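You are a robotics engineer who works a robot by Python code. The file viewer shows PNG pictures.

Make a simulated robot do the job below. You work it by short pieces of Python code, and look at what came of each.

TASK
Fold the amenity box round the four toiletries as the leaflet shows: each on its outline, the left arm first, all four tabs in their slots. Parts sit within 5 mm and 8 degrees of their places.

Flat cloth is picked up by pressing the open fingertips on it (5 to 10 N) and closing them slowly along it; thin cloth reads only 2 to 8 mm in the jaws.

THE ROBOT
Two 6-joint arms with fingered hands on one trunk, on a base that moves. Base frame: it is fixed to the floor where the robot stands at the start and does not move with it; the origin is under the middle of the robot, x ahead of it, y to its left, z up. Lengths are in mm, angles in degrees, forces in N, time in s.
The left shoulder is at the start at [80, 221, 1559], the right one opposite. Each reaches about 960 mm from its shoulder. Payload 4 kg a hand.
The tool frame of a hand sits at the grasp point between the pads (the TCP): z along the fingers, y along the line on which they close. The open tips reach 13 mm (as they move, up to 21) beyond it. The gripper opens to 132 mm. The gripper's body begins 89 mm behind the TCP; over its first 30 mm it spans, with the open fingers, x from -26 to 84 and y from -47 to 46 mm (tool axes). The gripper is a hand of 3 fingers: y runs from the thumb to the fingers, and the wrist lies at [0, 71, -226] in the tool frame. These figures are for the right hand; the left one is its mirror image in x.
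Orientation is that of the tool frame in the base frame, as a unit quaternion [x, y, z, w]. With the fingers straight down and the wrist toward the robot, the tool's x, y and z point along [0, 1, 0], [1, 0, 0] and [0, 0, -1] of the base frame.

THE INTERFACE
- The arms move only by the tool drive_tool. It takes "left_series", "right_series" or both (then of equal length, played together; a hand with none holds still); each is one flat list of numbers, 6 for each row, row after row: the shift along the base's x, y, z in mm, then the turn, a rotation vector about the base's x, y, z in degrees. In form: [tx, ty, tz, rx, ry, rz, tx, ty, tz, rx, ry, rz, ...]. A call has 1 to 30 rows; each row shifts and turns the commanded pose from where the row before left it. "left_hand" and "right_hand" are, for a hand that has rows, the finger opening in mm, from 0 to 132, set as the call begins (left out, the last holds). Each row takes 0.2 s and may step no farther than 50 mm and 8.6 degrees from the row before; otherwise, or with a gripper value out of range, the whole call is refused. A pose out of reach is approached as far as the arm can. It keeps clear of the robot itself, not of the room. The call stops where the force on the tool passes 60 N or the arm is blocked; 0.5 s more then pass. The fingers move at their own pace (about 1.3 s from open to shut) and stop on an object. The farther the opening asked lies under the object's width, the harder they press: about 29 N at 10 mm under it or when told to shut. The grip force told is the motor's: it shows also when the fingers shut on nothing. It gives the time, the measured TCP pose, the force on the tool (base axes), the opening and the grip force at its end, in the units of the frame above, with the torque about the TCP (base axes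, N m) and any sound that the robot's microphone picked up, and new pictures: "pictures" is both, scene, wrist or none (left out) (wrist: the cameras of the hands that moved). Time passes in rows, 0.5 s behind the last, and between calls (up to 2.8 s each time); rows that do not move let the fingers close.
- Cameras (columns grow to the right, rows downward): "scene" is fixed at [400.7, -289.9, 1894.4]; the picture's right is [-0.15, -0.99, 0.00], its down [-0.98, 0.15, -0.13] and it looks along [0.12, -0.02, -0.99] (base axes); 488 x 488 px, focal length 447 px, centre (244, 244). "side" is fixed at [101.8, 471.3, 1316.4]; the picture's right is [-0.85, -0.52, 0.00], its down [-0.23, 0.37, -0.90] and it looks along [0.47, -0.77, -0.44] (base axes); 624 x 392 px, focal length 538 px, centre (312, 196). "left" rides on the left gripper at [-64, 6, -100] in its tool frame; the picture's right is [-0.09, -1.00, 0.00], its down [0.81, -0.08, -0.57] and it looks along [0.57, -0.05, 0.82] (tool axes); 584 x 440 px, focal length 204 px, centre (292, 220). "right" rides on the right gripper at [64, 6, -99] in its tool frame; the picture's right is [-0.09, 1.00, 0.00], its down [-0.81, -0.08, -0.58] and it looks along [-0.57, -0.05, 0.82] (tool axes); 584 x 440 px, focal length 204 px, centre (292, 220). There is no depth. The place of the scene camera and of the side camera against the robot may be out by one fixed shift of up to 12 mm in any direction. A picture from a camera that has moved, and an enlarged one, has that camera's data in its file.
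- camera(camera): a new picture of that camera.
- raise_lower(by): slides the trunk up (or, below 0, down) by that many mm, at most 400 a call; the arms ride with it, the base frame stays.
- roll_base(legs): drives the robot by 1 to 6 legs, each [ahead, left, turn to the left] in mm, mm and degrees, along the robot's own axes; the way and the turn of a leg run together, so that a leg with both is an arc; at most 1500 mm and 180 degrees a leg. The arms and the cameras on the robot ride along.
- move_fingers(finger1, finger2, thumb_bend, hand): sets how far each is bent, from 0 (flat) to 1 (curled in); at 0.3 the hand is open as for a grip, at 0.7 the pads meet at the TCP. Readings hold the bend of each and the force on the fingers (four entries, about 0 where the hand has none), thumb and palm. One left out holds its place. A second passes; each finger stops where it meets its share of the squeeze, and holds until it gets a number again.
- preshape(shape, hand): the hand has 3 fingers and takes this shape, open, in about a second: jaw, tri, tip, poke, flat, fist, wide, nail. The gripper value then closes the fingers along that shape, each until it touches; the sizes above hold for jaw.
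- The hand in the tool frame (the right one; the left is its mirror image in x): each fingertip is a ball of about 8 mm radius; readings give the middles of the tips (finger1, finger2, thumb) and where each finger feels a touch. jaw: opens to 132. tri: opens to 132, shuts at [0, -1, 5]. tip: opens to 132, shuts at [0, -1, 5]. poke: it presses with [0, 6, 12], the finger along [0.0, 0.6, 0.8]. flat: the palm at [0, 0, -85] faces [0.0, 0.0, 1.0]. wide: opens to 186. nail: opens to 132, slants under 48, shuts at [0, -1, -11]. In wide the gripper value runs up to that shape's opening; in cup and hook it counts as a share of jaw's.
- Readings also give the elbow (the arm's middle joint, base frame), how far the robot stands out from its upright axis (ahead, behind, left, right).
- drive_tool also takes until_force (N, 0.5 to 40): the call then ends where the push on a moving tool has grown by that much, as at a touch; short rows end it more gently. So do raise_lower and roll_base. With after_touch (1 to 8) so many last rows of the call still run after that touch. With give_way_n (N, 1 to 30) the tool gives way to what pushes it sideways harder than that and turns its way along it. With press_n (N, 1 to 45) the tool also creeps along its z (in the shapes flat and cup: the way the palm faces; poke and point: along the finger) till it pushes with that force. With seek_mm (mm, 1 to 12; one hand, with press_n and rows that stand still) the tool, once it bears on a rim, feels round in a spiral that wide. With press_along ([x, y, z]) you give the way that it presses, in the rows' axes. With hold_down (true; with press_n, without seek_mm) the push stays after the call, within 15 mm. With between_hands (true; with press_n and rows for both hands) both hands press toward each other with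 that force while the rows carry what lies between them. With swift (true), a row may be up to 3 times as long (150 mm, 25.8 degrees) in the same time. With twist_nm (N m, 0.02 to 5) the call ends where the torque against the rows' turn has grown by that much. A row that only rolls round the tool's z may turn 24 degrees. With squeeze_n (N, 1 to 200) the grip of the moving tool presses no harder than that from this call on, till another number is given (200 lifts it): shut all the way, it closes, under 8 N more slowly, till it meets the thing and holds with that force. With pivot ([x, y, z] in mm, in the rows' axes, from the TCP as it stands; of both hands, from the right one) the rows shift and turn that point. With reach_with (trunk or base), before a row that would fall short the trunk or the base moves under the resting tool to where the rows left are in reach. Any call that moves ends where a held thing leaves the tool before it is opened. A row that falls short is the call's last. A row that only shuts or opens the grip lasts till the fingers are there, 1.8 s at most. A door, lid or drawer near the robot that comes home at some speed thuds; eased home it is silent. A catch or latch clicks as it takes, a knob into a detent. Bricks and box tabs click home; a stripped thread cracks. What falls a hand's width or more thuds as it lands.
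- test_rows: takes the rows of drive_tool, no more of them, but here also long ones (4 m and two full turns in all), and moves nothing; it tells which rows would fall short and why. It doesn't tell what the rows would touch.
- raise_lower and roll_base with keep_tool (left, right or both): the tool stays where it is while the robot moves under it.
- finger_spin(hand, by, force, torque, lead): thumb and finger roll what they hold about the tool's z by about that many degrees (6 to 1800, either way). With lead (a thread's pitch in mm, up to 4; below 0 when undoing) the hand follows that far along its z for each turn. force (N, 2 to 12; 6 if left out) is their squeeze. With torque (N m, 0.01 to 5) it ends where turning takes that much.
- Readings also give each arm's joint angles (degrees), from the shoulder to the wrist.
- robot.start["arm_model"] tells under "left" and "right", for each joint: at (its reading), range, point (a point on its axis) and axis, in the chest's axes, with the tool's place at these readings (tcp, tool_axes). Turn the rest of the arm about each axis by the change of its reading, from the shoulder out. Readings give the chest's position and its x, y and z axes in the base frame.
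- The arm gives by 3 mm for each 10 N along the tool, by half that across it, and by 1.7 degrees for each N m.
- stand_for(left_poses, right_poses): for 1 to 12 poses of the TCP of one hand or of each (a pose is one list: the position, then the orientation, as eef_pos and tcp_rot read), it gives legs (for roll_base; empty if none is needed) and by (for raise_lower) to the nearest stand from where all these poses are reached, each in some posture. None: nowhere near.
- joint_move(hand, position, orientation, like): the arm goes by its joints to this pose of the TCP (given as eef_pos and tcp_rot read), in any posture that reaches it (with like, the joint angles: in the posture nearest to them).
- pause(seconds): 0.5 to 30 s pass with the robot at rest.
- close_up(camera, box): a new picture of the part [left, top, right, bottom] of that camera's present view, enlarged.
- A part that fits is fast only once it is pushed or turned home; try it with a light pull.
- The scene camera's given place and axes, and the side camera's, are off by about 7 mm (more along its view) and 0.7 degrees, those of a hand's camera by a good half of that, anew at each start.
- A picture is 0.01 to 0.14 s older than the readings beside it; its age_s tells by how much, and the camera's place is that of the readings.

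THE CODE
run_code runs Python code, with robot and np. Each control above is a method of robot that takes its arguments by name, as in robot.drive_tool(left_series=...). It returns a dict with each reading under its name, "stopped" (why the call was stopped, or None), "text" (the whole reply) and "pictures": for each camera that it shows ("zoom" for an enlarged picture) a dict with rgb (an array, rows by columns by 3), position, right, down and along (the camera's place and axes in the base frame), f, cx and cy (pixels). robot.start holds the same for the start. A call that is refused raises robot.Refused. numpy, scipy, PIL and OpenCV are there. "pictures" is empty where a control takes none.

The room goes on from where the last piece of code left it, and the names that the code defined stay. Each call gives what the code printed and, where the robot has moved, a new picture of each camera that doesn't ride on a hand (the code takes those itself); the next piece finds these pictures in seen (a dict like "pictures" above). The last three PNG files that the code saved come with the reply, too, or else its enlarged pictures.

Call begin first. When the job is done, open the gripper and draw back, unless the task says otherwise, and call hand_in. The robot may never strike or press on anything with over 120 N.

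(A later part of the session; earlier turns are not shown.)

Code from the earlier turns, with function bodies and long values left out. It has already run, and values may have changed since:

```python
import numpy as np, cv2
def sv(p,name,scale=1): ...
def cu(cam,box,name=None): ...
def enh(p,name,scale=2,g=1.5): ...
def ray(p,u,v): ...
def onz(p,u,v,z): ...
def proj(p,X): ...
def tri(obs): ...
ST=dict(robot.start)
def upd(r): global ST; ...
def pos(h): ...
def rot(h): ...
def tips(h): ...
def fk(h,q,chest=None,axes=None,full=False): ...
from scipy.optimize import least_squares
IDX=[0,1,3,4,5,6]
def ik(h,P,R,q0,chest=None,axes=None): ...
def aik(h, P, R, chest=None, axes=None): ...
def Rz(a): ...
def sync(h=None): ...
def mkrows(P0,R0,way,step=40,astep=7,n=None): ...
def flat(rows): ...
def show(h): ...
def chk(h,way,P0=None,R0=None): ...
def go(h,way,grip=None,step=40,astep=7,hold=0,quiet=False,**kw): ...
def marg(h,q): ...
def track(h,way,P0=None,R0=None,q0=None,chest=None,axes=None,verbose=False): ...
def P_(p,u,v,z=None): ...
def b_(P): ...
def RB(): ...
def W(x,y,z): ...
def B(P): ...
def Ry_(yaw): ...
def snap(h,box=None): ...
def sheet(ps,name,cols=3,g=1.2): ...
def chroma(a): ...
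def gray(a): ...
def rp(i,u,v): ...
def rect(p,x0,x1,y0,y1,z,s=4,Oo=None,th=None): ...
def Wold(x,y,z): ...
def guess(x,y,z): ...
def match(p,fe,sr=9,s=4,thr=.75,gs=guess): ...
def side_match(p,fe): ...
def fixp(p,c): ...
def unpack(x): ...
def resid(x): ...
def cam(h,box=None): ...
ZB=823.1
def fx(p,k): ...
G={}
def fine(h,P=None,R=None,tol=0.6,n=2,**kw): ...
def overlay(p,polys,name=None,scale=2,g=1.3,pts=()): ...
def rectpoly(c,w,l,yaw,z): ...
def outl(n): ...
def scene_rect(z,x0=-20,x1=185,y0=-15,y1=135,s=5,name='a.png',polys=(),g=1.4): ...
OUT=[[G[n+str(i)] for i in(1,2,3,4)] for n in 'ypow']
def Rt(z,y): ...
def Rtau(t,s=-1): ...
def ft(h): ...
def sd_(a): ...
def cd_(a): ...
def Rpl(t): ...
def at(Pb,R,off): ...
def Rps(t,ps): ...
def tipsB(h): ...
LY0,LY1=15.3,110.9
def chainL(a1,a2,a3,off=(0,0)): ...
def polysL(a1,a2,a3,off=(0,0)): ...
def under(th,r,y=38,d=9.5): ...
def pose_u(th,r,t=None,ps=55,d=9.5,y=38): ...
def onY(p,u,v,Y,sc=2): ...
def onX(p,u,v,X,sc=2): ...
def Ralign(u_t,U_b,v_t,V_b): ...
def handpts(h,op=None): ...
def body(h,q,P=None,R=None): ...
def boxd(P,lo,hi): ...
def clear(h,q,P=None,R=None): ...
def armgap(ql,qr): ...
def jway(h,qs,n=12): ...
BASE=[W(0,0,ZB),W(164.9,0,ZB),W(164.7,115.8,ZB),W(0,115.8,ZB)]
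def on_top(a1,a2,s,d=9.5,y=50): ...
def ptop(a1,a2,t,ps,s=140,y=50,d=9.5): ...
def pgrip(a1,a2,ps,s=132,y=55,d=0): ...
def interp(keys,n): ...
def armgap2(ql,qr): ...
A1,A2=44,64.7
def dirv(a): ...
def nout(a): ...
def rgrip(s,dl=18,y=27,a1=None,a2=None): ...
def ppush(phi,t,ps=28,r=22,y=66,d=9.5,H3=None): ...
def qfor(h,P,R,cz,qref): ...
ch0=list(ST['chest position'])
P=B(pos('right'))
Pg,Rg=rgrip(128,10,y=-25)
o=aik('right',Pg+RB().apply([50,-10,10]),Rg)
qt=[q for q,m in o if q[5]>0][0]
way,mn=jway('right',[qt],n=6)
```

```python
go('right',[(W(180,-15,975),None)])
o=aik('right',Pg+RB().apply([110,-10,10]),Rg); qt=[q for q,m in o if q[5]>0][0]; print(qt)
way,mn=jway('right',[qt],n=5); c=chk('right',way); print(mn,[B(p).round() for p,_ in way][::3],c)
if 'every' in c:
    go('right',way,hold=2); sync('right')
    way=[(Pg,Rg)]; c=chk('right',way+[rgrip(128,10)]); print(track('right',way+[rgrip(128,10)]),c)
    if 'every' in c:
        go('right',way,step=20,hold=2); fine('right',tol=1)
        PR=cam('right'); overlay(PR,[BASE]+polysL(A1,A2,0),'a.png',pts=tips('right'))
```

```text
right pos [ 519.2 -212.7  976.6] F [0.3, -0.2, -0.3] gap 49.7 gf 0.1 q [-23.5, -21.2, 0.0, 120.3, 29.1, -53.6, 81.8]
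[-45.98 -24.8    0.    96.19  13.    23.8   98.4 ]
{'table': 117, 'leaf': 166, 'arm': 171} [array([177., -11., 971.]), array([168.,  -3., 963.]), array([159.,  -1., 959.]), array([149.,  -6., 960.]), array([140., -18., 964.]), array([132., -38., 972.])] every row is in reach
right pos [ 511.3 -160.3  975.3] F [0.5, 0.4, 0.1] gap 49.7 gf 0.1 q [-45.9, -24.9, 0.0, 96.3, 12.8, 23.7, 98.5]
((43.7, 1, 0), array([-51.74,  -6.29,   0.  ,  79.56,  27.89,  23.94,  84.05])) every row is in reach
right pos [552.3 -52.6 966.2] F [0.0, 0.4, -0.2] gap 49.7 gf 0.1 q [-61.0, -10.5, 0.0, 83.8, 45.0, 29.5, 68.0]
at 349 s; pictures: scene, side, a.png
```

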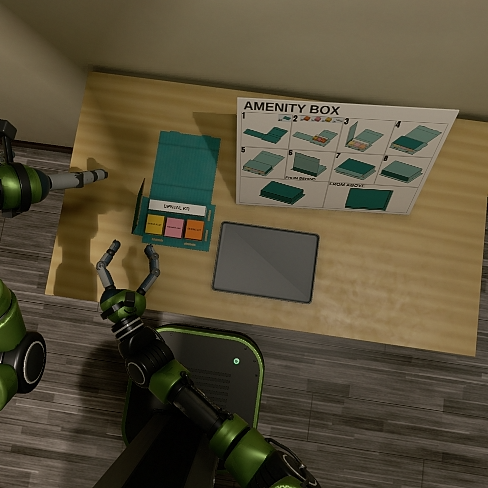

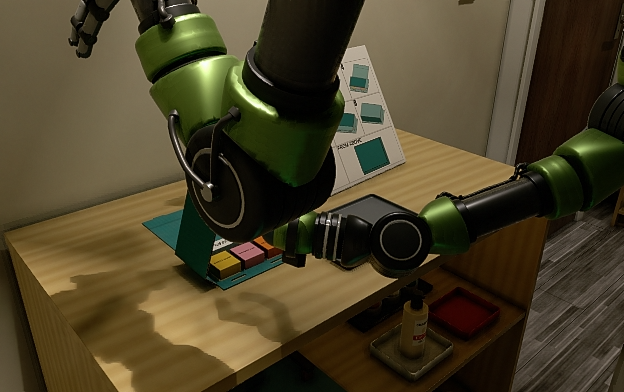

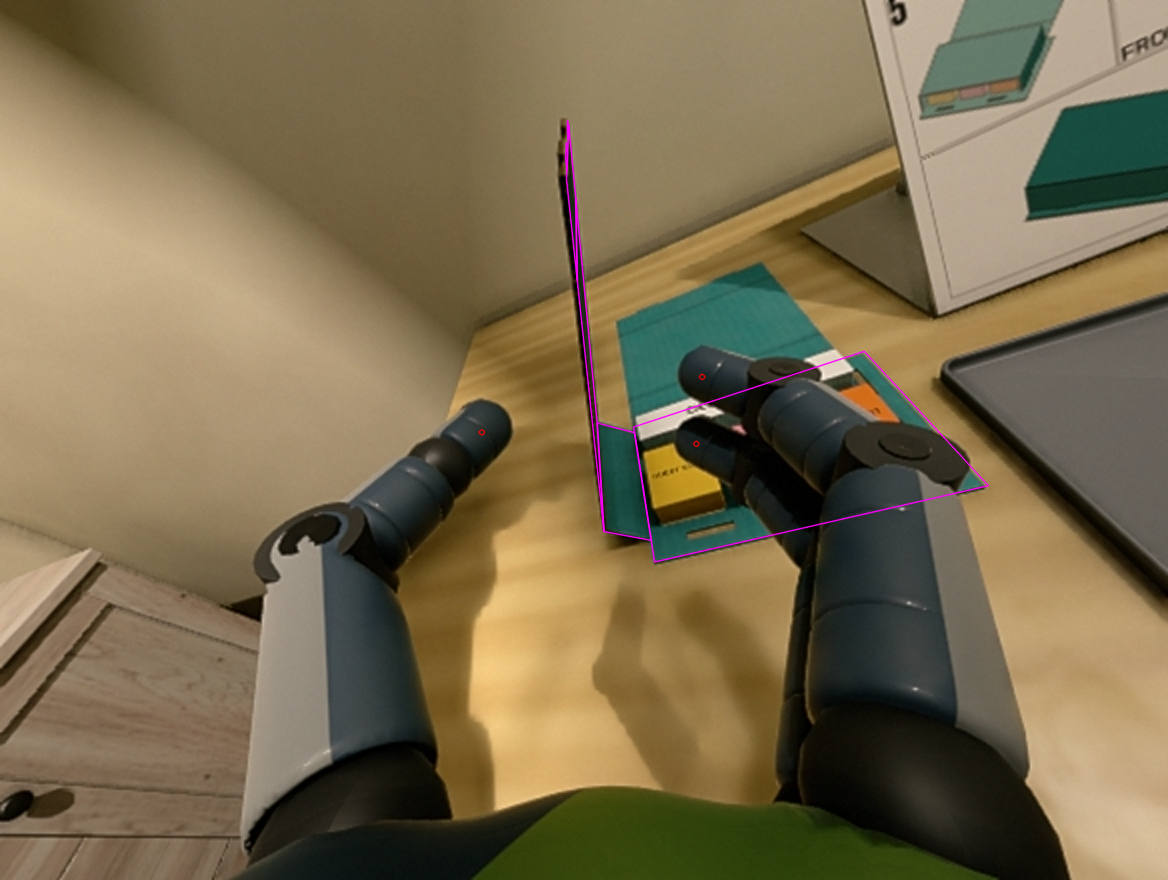

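```python
go('right',[rgrip(128,10,y=28)],step=10,hold=2); fine('right',tol=.8)
go('right',[],grip=12,hold=6,squeeze_n=200); go('right',[],grip=0,hold=5,squeeze_n=200); print(ST['right_finger forces'],tipsB('right'))
Pp,Rp=ppush(0,10,ps=20,y=70,d=22)
way=[(Pp+RB().apply([-20,0,70]),Rp),(Pp,Rp)]
w,q=track('left',way); c=chk('left',way); print(w,c,armgap2(q,ST['right_joint angles']))
if 'every' in c:
    go('left',way,step=20,hold=2); fine('left',tol=1); print(tipsB('left'))
PR=cam('right'); overlay(PR,[BASE]+polysL(A1,A2,0),'a.png',pts=tips('left'))
```

```text
right pos [600.7 -69.9 962.7] F [0.2, 0.9, -0.3] gap 49.7 gf 0.1 q [-52.4, -6.4, 0.0, 79.6, 29.9, 24.2, 81.9]
right pos [600.7 -66.4 963. ] F [0.3, 0.1, 0.2] gap 11.7 gf 0.1 q [-53.0, -6.1, 0.0, 79.4, 31.2, 24.5, 80.5]
right pos [600.8 -66.4 962.9] F [-0.7, 1.2, 0.5] gap 0.0 gf 28.9 q [-53.0, -6.1, 0.0, 79.4, 31.4, 24.5, 80.4]
[14.2, 14.2, 0.0, 0.1, 28.3, 0.0] [[ 27.79  27.36 971.  ]
 [ 19.7   24.74 948.93]
 [ 10.79  24.91 964.61]]
(3.3, 5, 0) every row is in reach (45, 1, 0)
left pos [ 639.1 -146.9 1038.2] F [-0.1, 0.1, -0.6] gap 131.5 gf 0.1 q [-10.3, 5.8, 0.0, 109.6, 44.8, -84.4, 102.6]
[[  11.16   93.01 1023.14]
 [  12.34   70.58 1015.25]
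 [ 159.01   82.96 1045.84]]
at 360 s; pictures: scene, side, a.png
```

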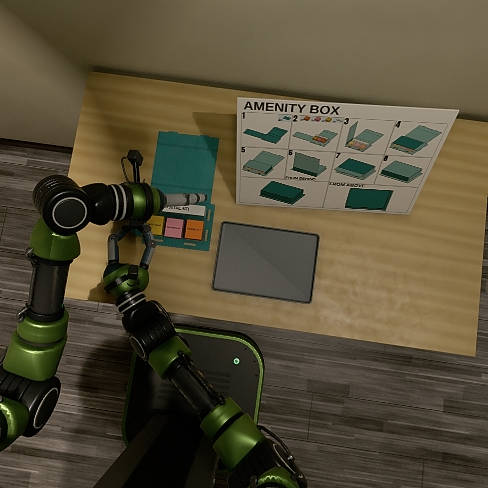

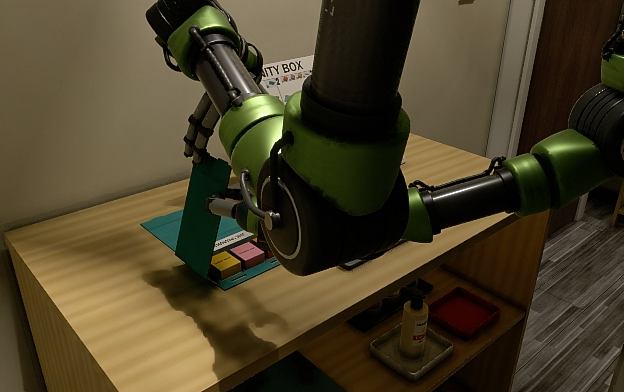

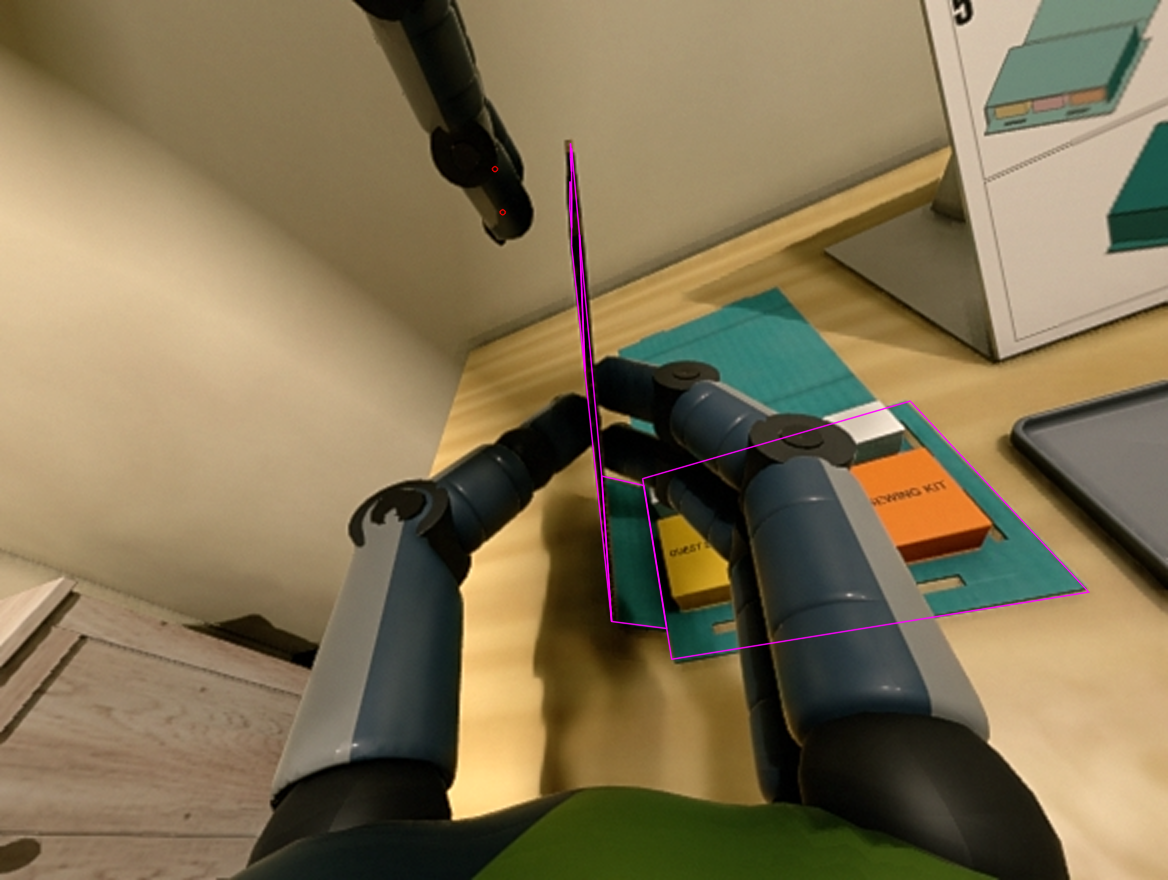

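```python
way=[ppush(0,10,ps=18,y=29,d=20),ppush(0,10,ps=18,y=29,d=10)]+[ppush(phi,10,ps=18,y=29) for phi in(10,20,30,40)]
w,q=track('left',way); c=chk('left',way); print(w,c,armgap2(q,ST['right_joint angles']))
if 'every' in c:
    go('left',way[:1],step=15,hold=1); fine('left',tol=1)
    go('left',way[1:],step=3,hold=2,until_force=8); print(tipsB('left'),ST['left_finger forces'],ST['right_finger forces'],ST['right_ft_torque'])
PR=cam('right'); overlay(PR,[BASE]+polysL(A1,A2,40),'a.png',pts=tips('left'))
```

```text
(29.4, 5, 1) every row is in reach (18, 1, 0)
left pos [ 595.7 -138.7 1035.6] F [0.7, -0.6, 0.0] gap 131.5 gf 0.1 q [-11.9, 0.9, 0.0, 115.7, 44.0, -85.6, 106.1]
left pos [ 590.1 -161.6 1028.4] F [2.3, 4.3, 0.8] gap 131.6 gf 0.0 q [-15.3, 1.6, 0.0, 113.6, 42.5, -82.7, 107.3]
[[  38.39   51.62 1014.61]
 [  37.88   27.93 1008.09]
 [ 186.16   40.64 1037.43]] [0.0, 3.7, 0.0, 0.0, 0.0, 0.1] [17.2, 12.7, 0.1, 0.0, 25.4, 0.0] [0.12, 0.01, -0.03]
at 365 s; pictures: scene, side, a.png
```

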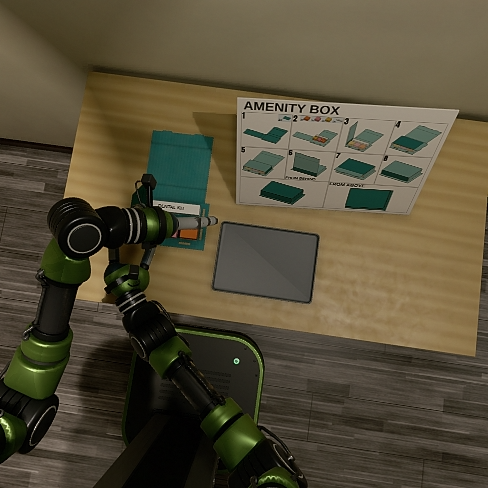

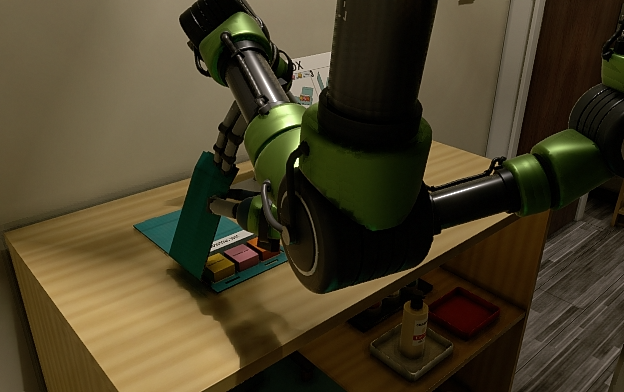

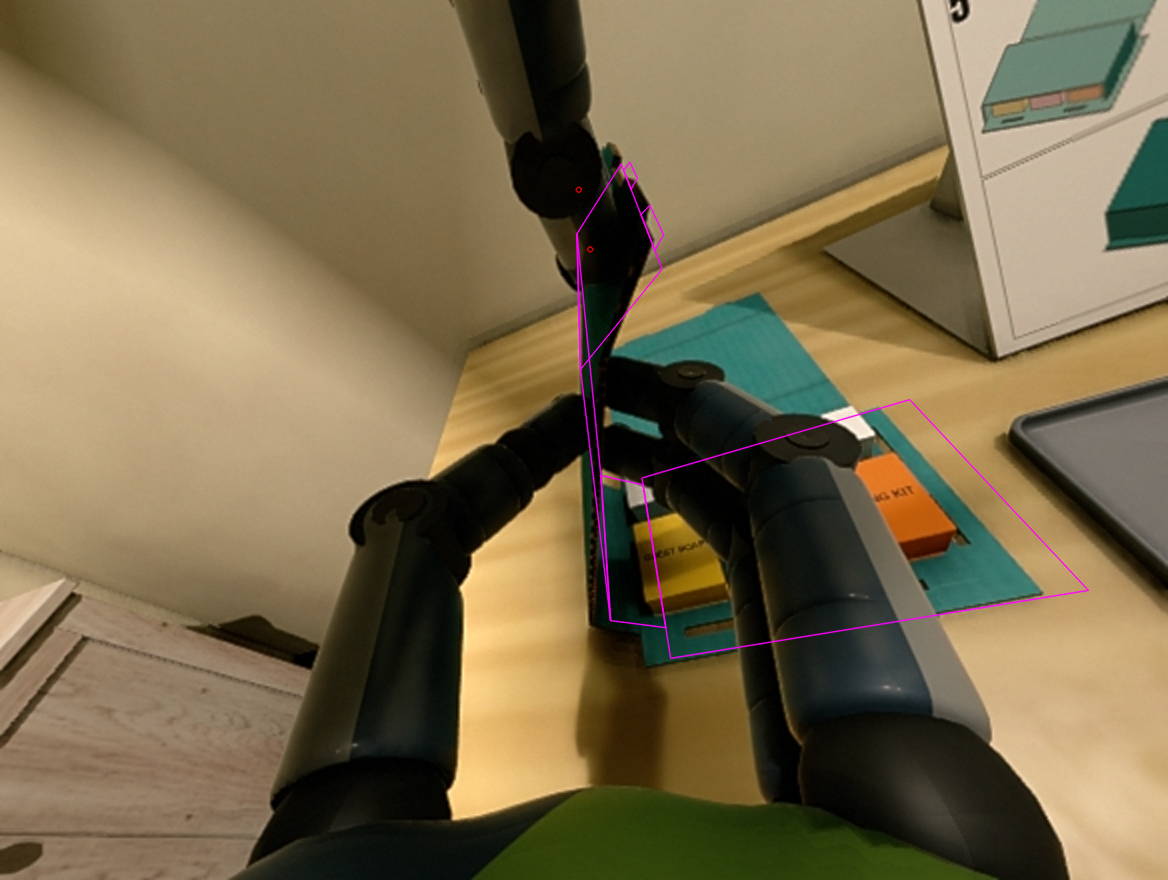

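```python
print(onY(PR,604,372,LY0),onY(PR,646,245,LY0),onY(PR,592,624,LY0))
H3=(31.5,986.0)
way=[ppush(phi,8,ps=18,y=29,r=23,H3=H3) for phi in(38,48,58,68)]
w,q=track('left',way); c=chk('left',way); print(w,c,armgap2(q,ST['right_joint angles']))
go('left',way,step=3,hold=2,until_force=6); print(tipsB('left'),ST['left_finger forces'],ST['right_finger forces'],ST['right_ft_torque'])
PR=cam('right'); overlay(PR,[BASE],'a.png',pts=tips('left'),g=2)
PL=cam('left'); overlay(PL,[BASE],'b.png',g=1.5)
```

```text
[ 30.96  15.3  984.72] [  49.4    15.3  1008.68] [-32.82  15.3  843.69]
(33.0, 5, 0) every row is in reach (16, 1, 0)
left pos [ 586.9 -175.2 1016.6] F [0.6, 1.5, 3.1] gap 131.6 gf 0.0 q [-18.6, 2.3, 0.0, 111.5, 39.1, -80.9, 108.1]
[[  51.89   52.78 1005.75]
 [  55.63   30.2   997.31]
 [ 200.4    41.22 1022.64]] [0.0, 4.0, 0.0, 0.0, 0.0, 0.0] [16.8, 12.1, 0.0, 0.0, 25.5, 0.1] [0.12, -0.01, -0.02]
at 368 s; pictures: scene, side, a.png, b.png
```

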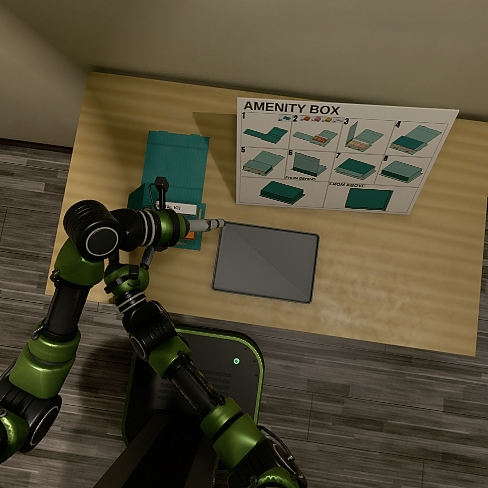

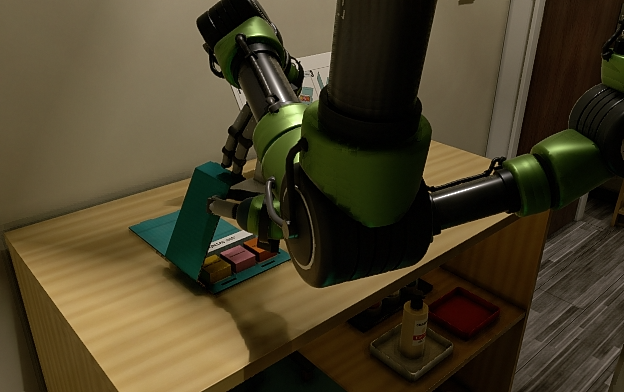

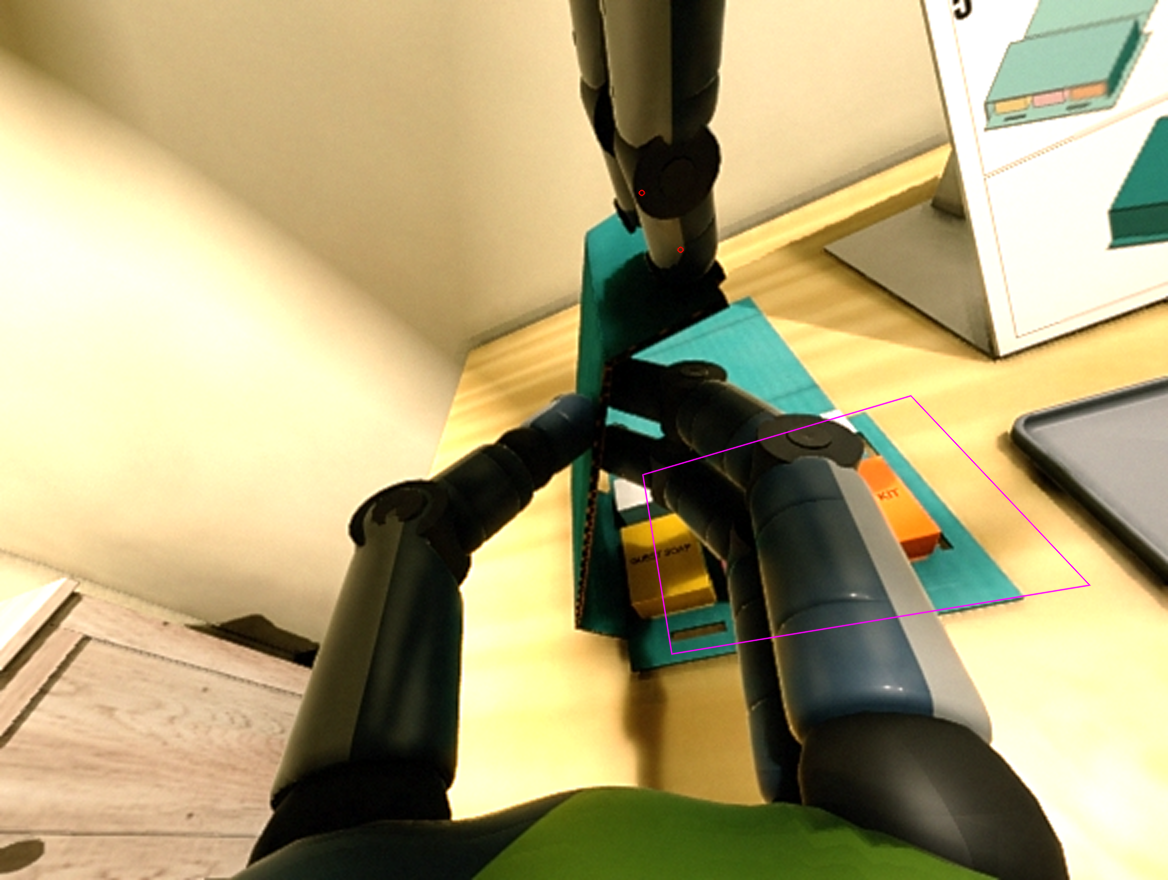

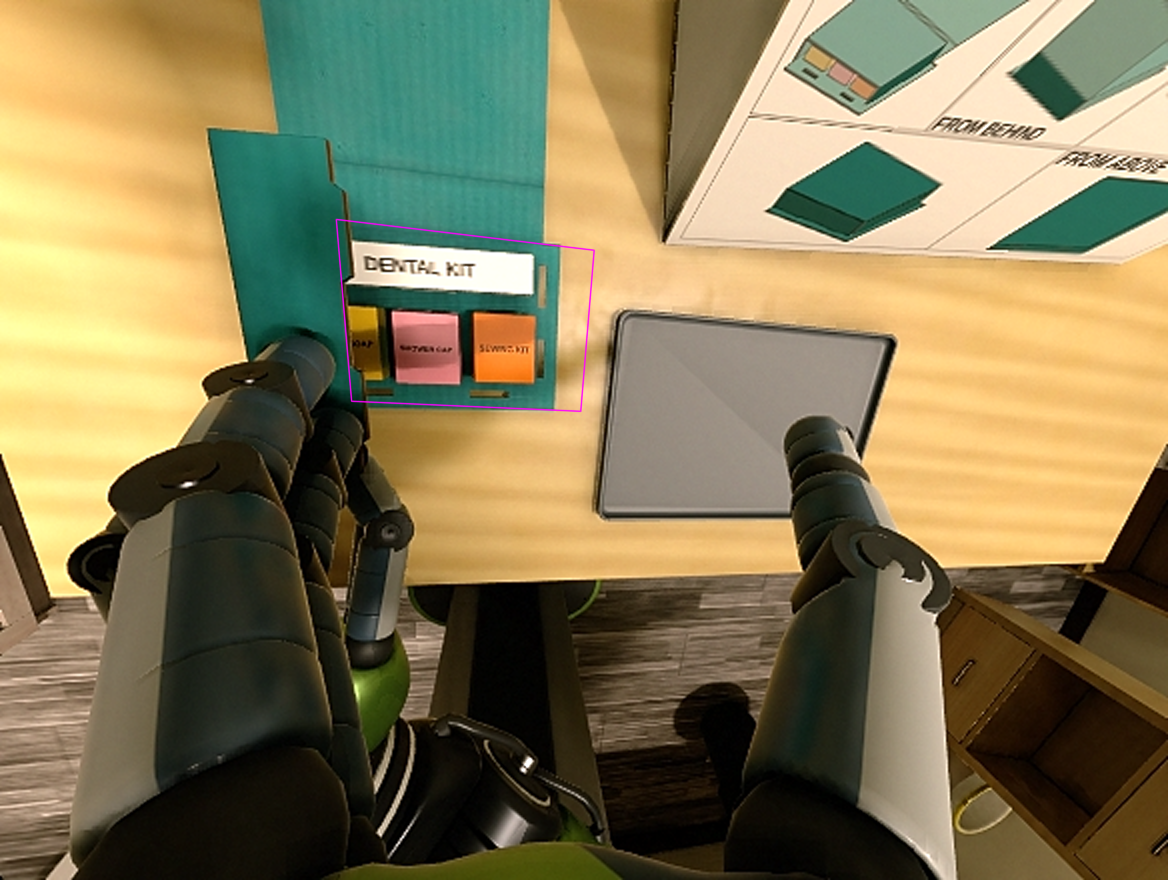

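```python
go('left',[ppush(phi,8,ps=18,y=29,r=23,H3=H3) for phi in(75,82)],step=3,hold=2,until_force=3); print(ST['left_finger forces'],ST['right_finger forces'])
go('left',[ppush(phi,8,ps=18,y=29,r=23,H3=H3) for phi in(65,50,35)]+[ppush(25,8,ps=18,y=29,r=23,H3=H3,d=22)],step=4,hold=2); print(ST['left_finger forces'],ST['right_finger forces'])
PR=cam('right'); overlay(PR,[BASE],'a.png',g=2)
go('right',[],grip=30,hold=6)
PR2=cam('right'); overlay(PR2,[BASE],'b.png',g=2)
```

```text
left pos [ 585.8 -177.9 1010.9] F [0.2, 0.5, 4.8] gap 131.6 gf 0.0 q [-19.0, 2.2, 0.0, 110.6, 39.0, -79.8, 107.8]
[0.0, 3.7, 0.1, 0.0, 0.1, 0.0] [16.9, 12.0, 0.0, 0.0, 26.5, 0.1]
left pos [ 592.2 -156.2 1036.6] F [-0.9, -0.5, 0.5] gap 131.4 gf 0.0 q [-15.3, 2.2, 0.0, 114.9, 40.9, -84.9, 108.1]
[0.1, 0.0, 0.0, 0.0, 0.0, 0.1] [14.9, 14.3, 0.0, 0.1, 29.1, 0.0]
right pos [600.4 -66.6 964.3] F [0.2, -0.6, -1.0] gap 31.2 gf 0.1 q [-52.9, -6.1, 0.0, 79.4, 31.2, 24.5, 80.5]
at 374 s; pictures: scene, side, a.png, b.png
```

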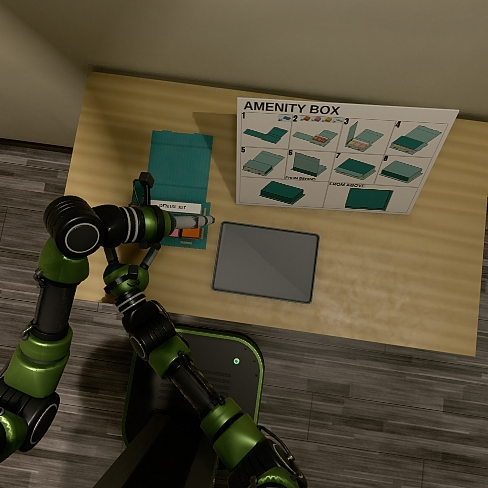

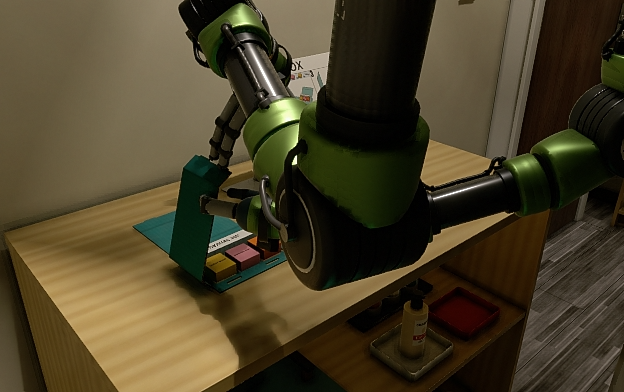

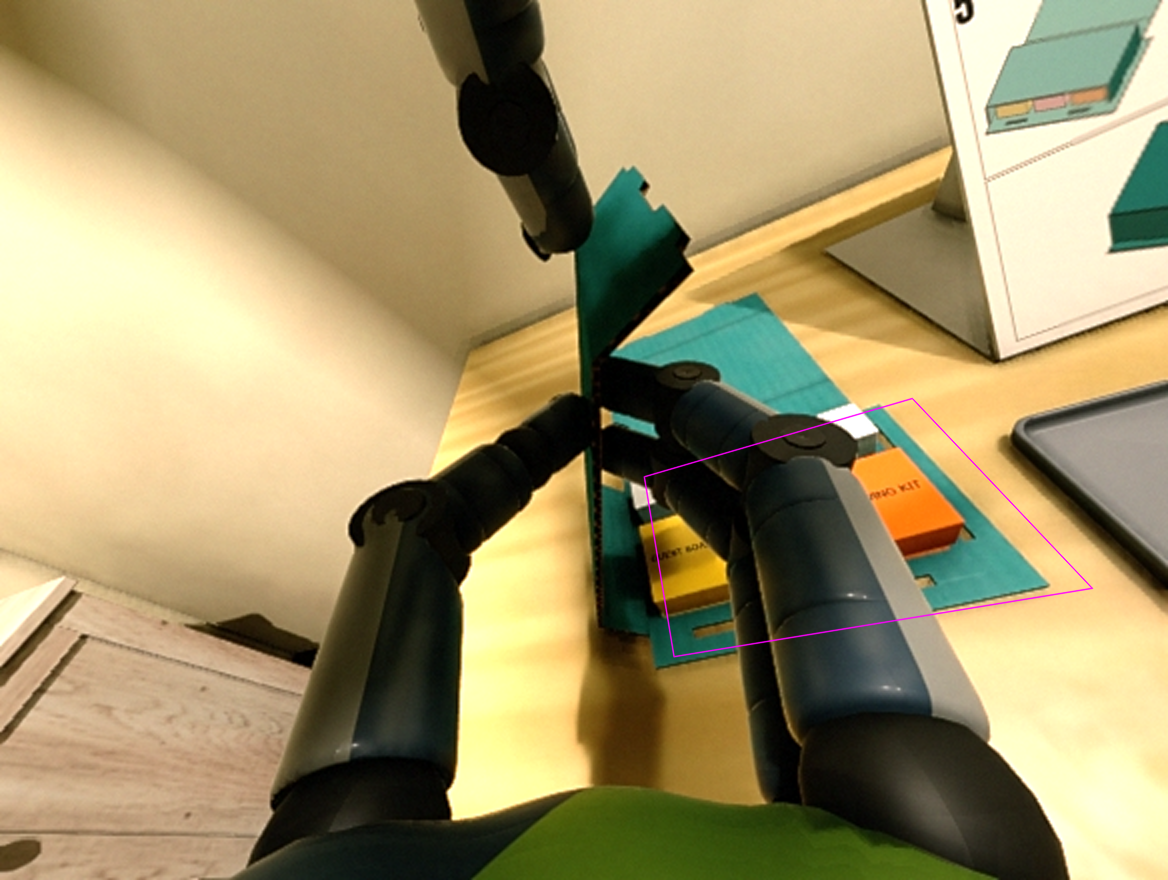

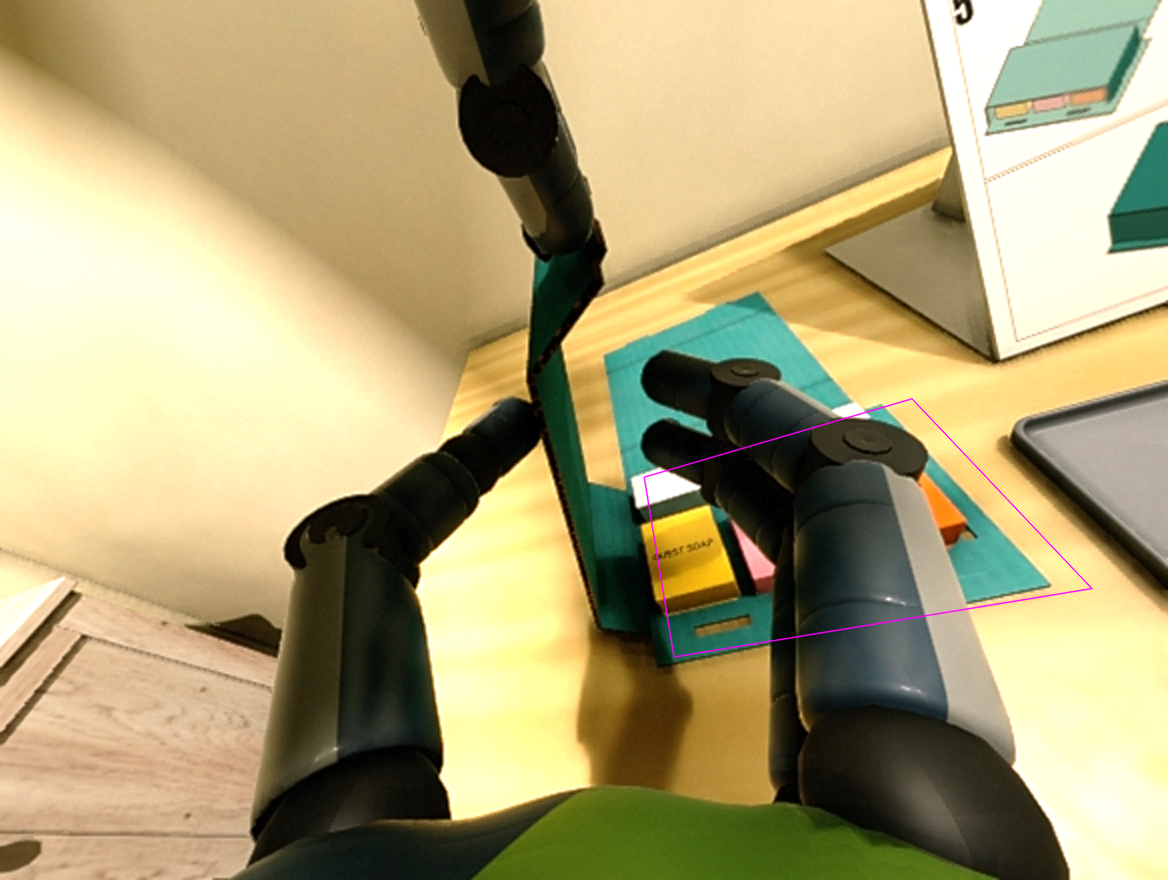

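```python
go('right',[],grip=44,hold=3)
go('right',[rgrip(102,10,y=29)],step=6,hold=2); fine('right',tol=.8)
go('right',[],grip=12,hold=6,squeeze_n=200); go('right',[],grip=0,hold=5,squeeze_n=200); print(ST['right_finger forces'],tipsB('right'))
PR=cam('right'); overlay(PR,[BASE],'a.png',g=2)
```

```text
right pos [600.4 -66.6 964.3] F [0.0, -0.3, 0.2] gap 44.8 gf 0.1 q [-52.9, -6.1, 0.0, 79.4, 31.2, 24.5, 80.5]
right pos [604.6 -59.7 940.7] F [-0.9, -0.1, 0.2] gap 44.8 gf 0.1 q [-53.6, -3.2, 0.0, 72.0, 27.9, 28.8, 84.4]
right pos [604.  -60.5 940.3] F [-0.9, 0.7, -0.1] gap 13.0 gf 0.0 q [-53.1, -3.3, 0.0, 72.0, 25.8, 28.7, 86.8]
right pos [604.1 -60.5 940.4] F [0.7, 0.3, -0.3] gap 1.9 gf 29.2 q [-53.1, -3.3, 0.0, 71.9, 25.9, 28.7, 86.8]
[13.9, 11.4, 0.0, 0.1, 25.7, 0.0] [[ 20.17  29.62 948.07]
 [ 11.45  24.89 926.4 ]
 [  2.63  26.39 942.58]]
at 382 s; pictures: scene, side, a.png
```

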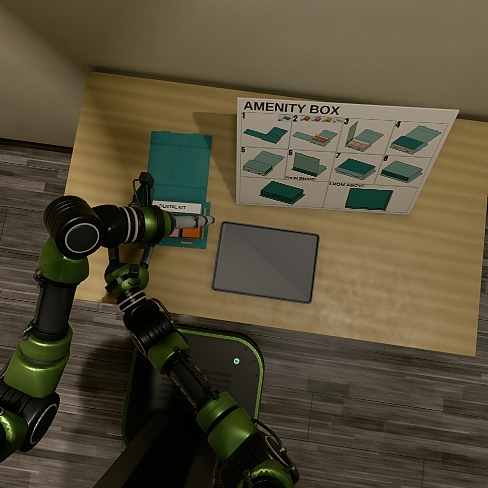

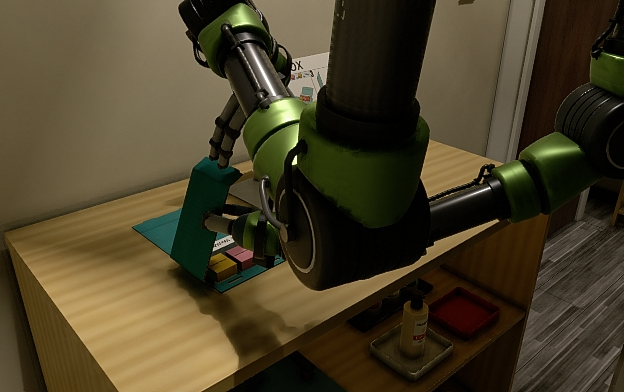

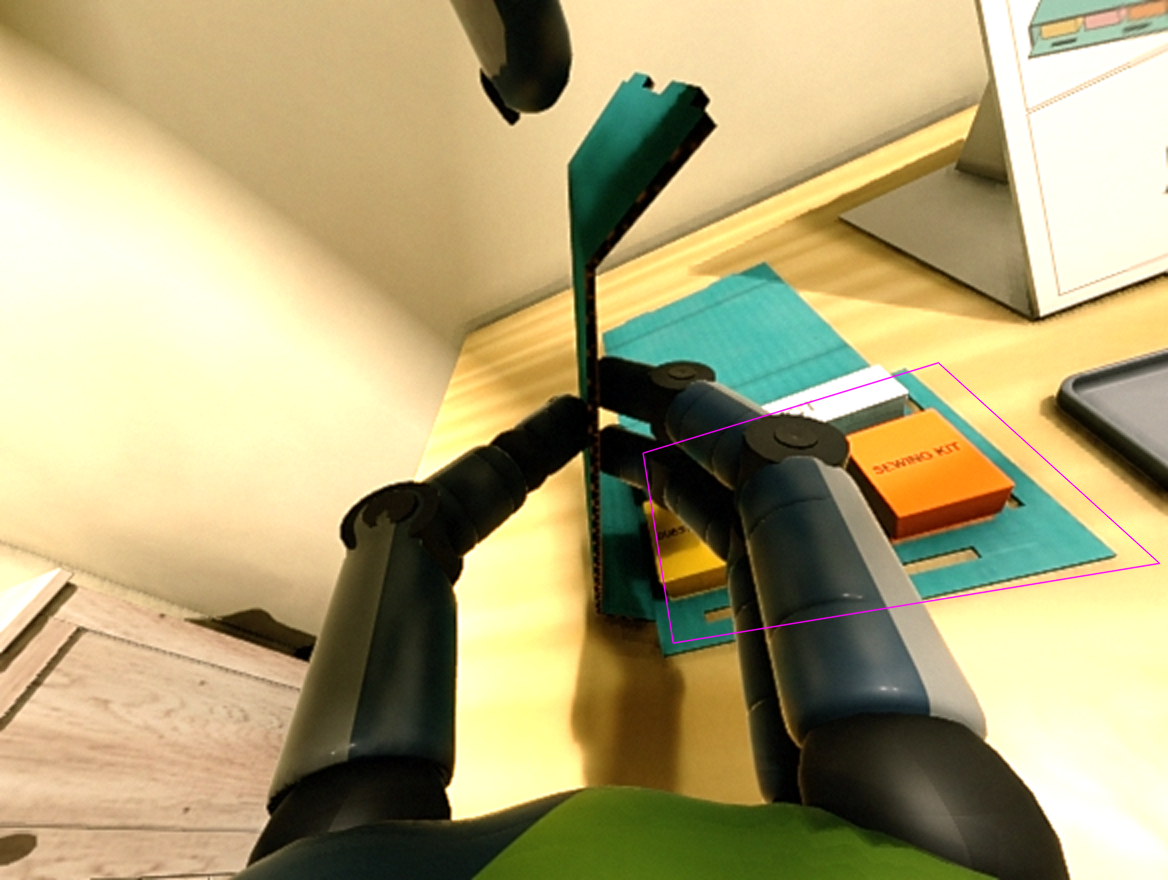

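```python
h3=onY(PR,592,267,12); tp=onY(PR,708,118,12); print(h3,tp,np.linalg.norm(tp-h3),onY(PR,600,615,12))
H3=(h3[0]+2,h3[2]-0.5)
way=[ppush(35,8,ps=18,y=29,r=23,H3=H3,d=14)]+[ppush(phi,8-max(0,phi-60)*0.25,ps=18,y=29,r=23,H3=H3) for phi in(45,58,70,82,94,106)]
w,q=track('left',way); c=chk('left',way); print(w,c,armgap2(q,ST['right_joint angles']))
go('left',way,step=3,hold=2,until_force=8); print(tipsB('left'),ST['left_finger forces'],ST['right_finger forces'],ST['right_ft_torque'])
PR=cam('right'); overlay(PR,[BASE],'a.png',pts=tips('left'),g=2)
```

```text
[ 31.8   12.   985.58] [ 56.15  12.   998.48] 27.55635404631644 [-28.45  12.   838.09]
(32.5, 5, 0) every row is in reach (33, 1, 0)
left pos [ 584.1 -184.3  983.8] F [-1.3, -2.0, 1.6] gap 131.4 gf 0.1 q [-25.4, 4.3, 0.0, 106.2, 26.6, -80.4, 110.6]
[[ 60.71  52.83 987.28]
 [ 62.67  31.06 979.02]
 [209.68  41.04 975.18]] [0.0, 2.6, 0.0, 0.0, 0.0, 0.0] [14.4, 11.9, 0.0, 0.0, 26.6, 0.0] [0.04, -0.01, 0.01]
at 387 s; pictures: scene, side, a.png
```

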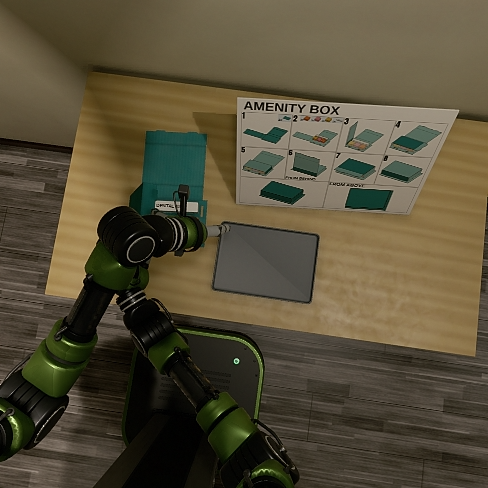

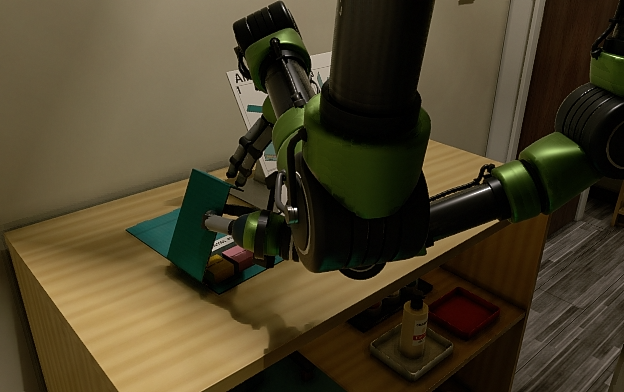

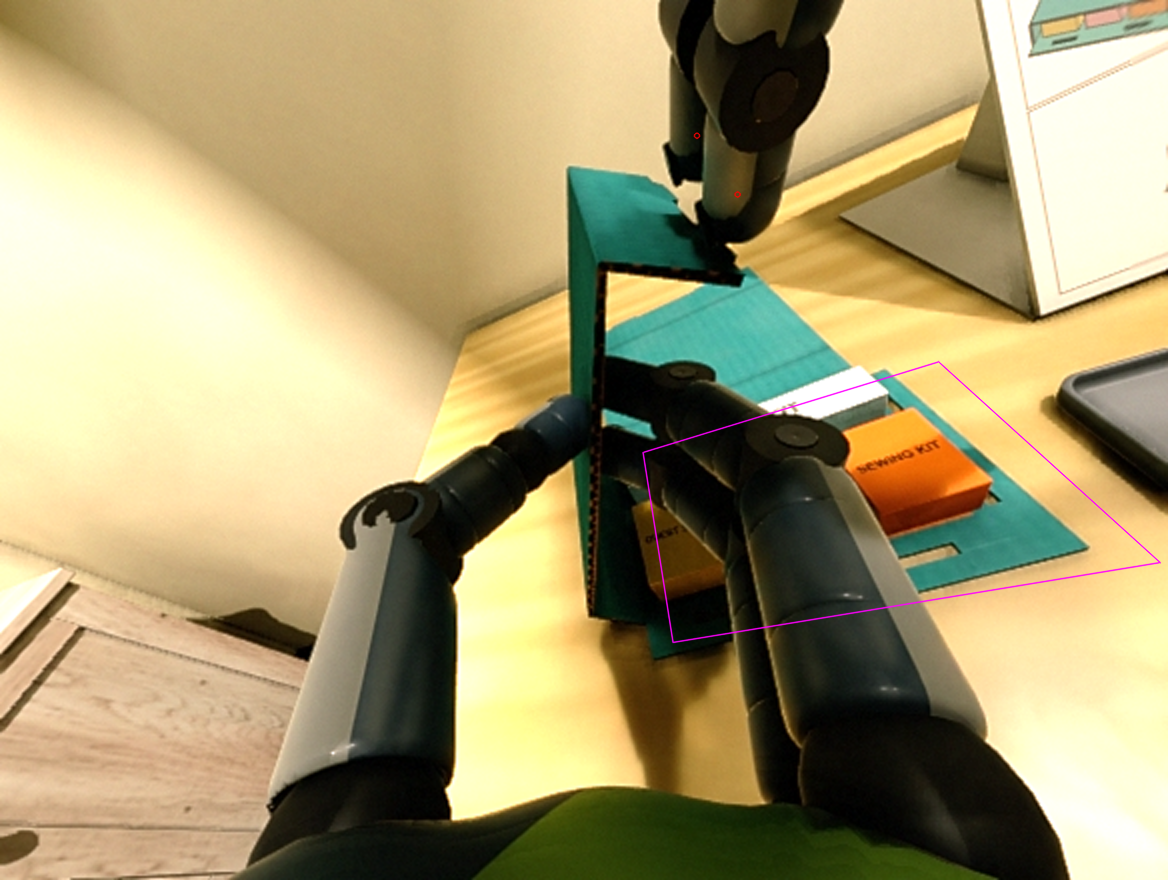

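```python
def angs(p,h2,h3,tp,Y):
    a,b,c_=[onY(p,*u,Y) for u in(h2,h3,tp)]
    t=np.degrees(np.arctan2((b-a)[2],-(b-a)[0]))%360; f=np.degrees(np.arctan2((c_-b)[2],-(c_-b)[0]))%360
    return a,b,c_,'top %.1f flap %.1f bend %.1f'%(t,f,f-t),np.linalg.norm(b-a),np.linalg.norm(c_-b)
print(angs(PR,(592,617),(602,267),(741,280),11))
H3=tuple(onY(PR,602,267,11)[[0,2]]+[-1,0.5])
way=[ppush(phi,-4-(phi-106)*0.3,ps=18,y=29,r=21.5,H3=H3) for phi in(110,118,126,134)]
w,q=track('left',way); c=chk('left',way); print(w,c,armgap2(q,ST['right_joint angles']))
go('left',way,step=2,hold=2,until_force=4); print(tipsB('left'),ST['left_finger forces'],ST['right_finger forces'],ST['right_ft_torque'])
PR=cam('right'); overlay(PR,[BASE],'a.png',pts=tips('left'),g=2)
```

```text
(array([-31.91,  11.  , 839.22]), array([ 33.73,  11.  , 984.84]), array([ 56.57,  11.  , 971.67]), 'top 114.3 flap 210.0 bend 95.7', np.float64(159.7272466975249), np.float64(26.356872910218538))
(34.3, 5, 3) every row is in reach (23, 1, 0)
left pos [ 587.5 -175.3  961.7] F [-1.2, -3.0, 1.0] gap 131.6 gf 0.0 q [-28.6, 5.5, 0.0, 102.0, 17.8, -80.9, 111.8]
[[ 52.43  53.05 976.38]
 [ 49.81  30.34 968.66]
 [197.89  42.14 941.78]] [0.0, 3.1, 0.0, 0.0, 0.0, 0.0] [14.0, 12.1, 0.0, 0.1, 28.8, 0.1] [0.05, 0.05, 0.05]
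at 391 s; pictures: scene, side, a.png
```

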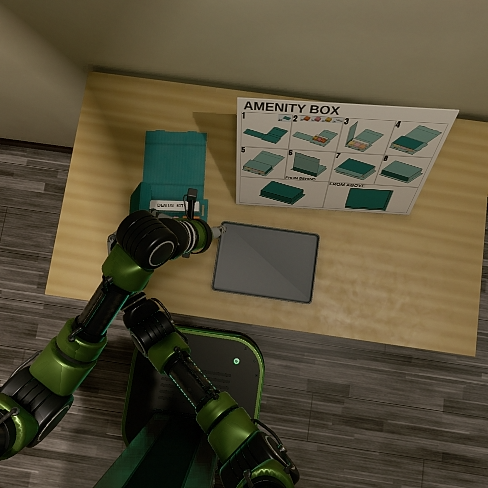

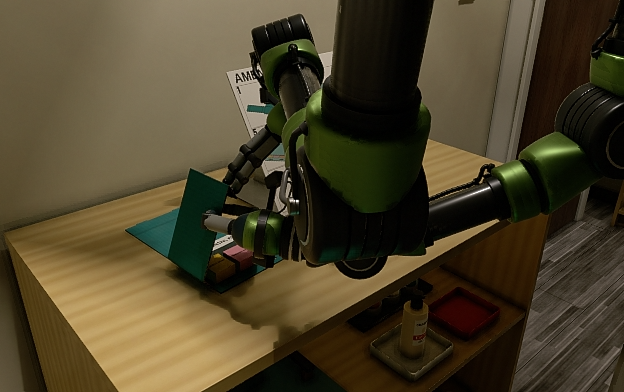

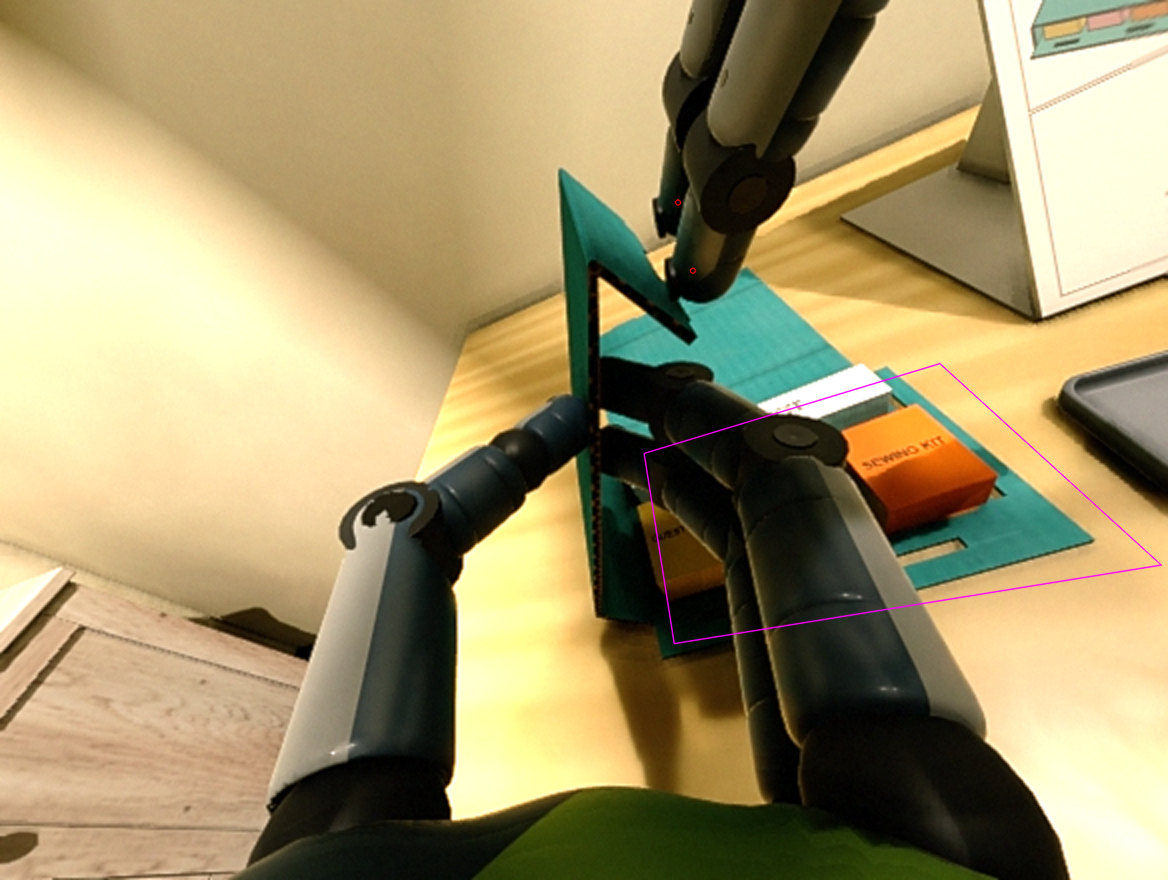

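```python
def cardpt(x,name):
    bx,by,bt,a1,a2,a3=x[:6]
    if isinstance(name,str): Q=np.r_[G[name],ZB]
    elif name[0]=='L': c_=chainL(a1,a2,a3); Q=np.array([c_[name[1],0],name[2],c_[name[1],1]])
    else: Q=np.array(name[1:],float)
    return W(*(Rz(bt).apply(Q)+[bx,by,0]))
G['NL']=np.array([0,0.])
def fitcard(obs,x0):
    s=least_squares(lambda x:np.r_[np.concatenate([proj(p,cardpt(x,n))-np.array(uv)/2 for p,n,uv in obs]),(x-x0)*0.003],np.array(x0,float))
    return s.x,np.round(np.abs(s.fun[:-len(x0)]).max(),1)
print(fitcard([(PR,'NL',(663,657)),(PR,'NR',(1094,541)),(PR,'FR',(887,367)),(PR,('L',1,LY0),(599,615)),(PR,('L',2,LY0),(594,268)),(PR,('L',3,LY0),(693,339)),(PR,('L',2,LY1),(563,173))],np.array([-15,-5,5,40,70,125.])))
way=[ppush(phi,-4-(phi-106)*0.3,ps=18,y=29,r=21.5,H3=H3) for phi in(120,106,92)]+[ppush(80,0,ps=18,y=29,r=21.5,H3=H3,d=18)]
go('left',way,step=3,hold=4); print(ST['left_finger forces'])
PR=cam('right'); overlay(PR,[BASE],'a.png',pts=tips('left'),g=2)
```

```text
(array([ -7.13,  -4.15,   5.72,  48.96,  64.58, 127.29]), np.float64(2.9))
left pos [ 584.4 -180.9 1008.4] F [-0.3, 0.0, 1.0] gap 131.5 gf 0.1 q [-23.2, 3.9, 0.0, 109.8, 30.2, -81.7, 111.0]
[0.0, 0.0, 0.1, 0.0, 0.0, 0.0]
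at 395 s; pictures: scene, side, a.png
```

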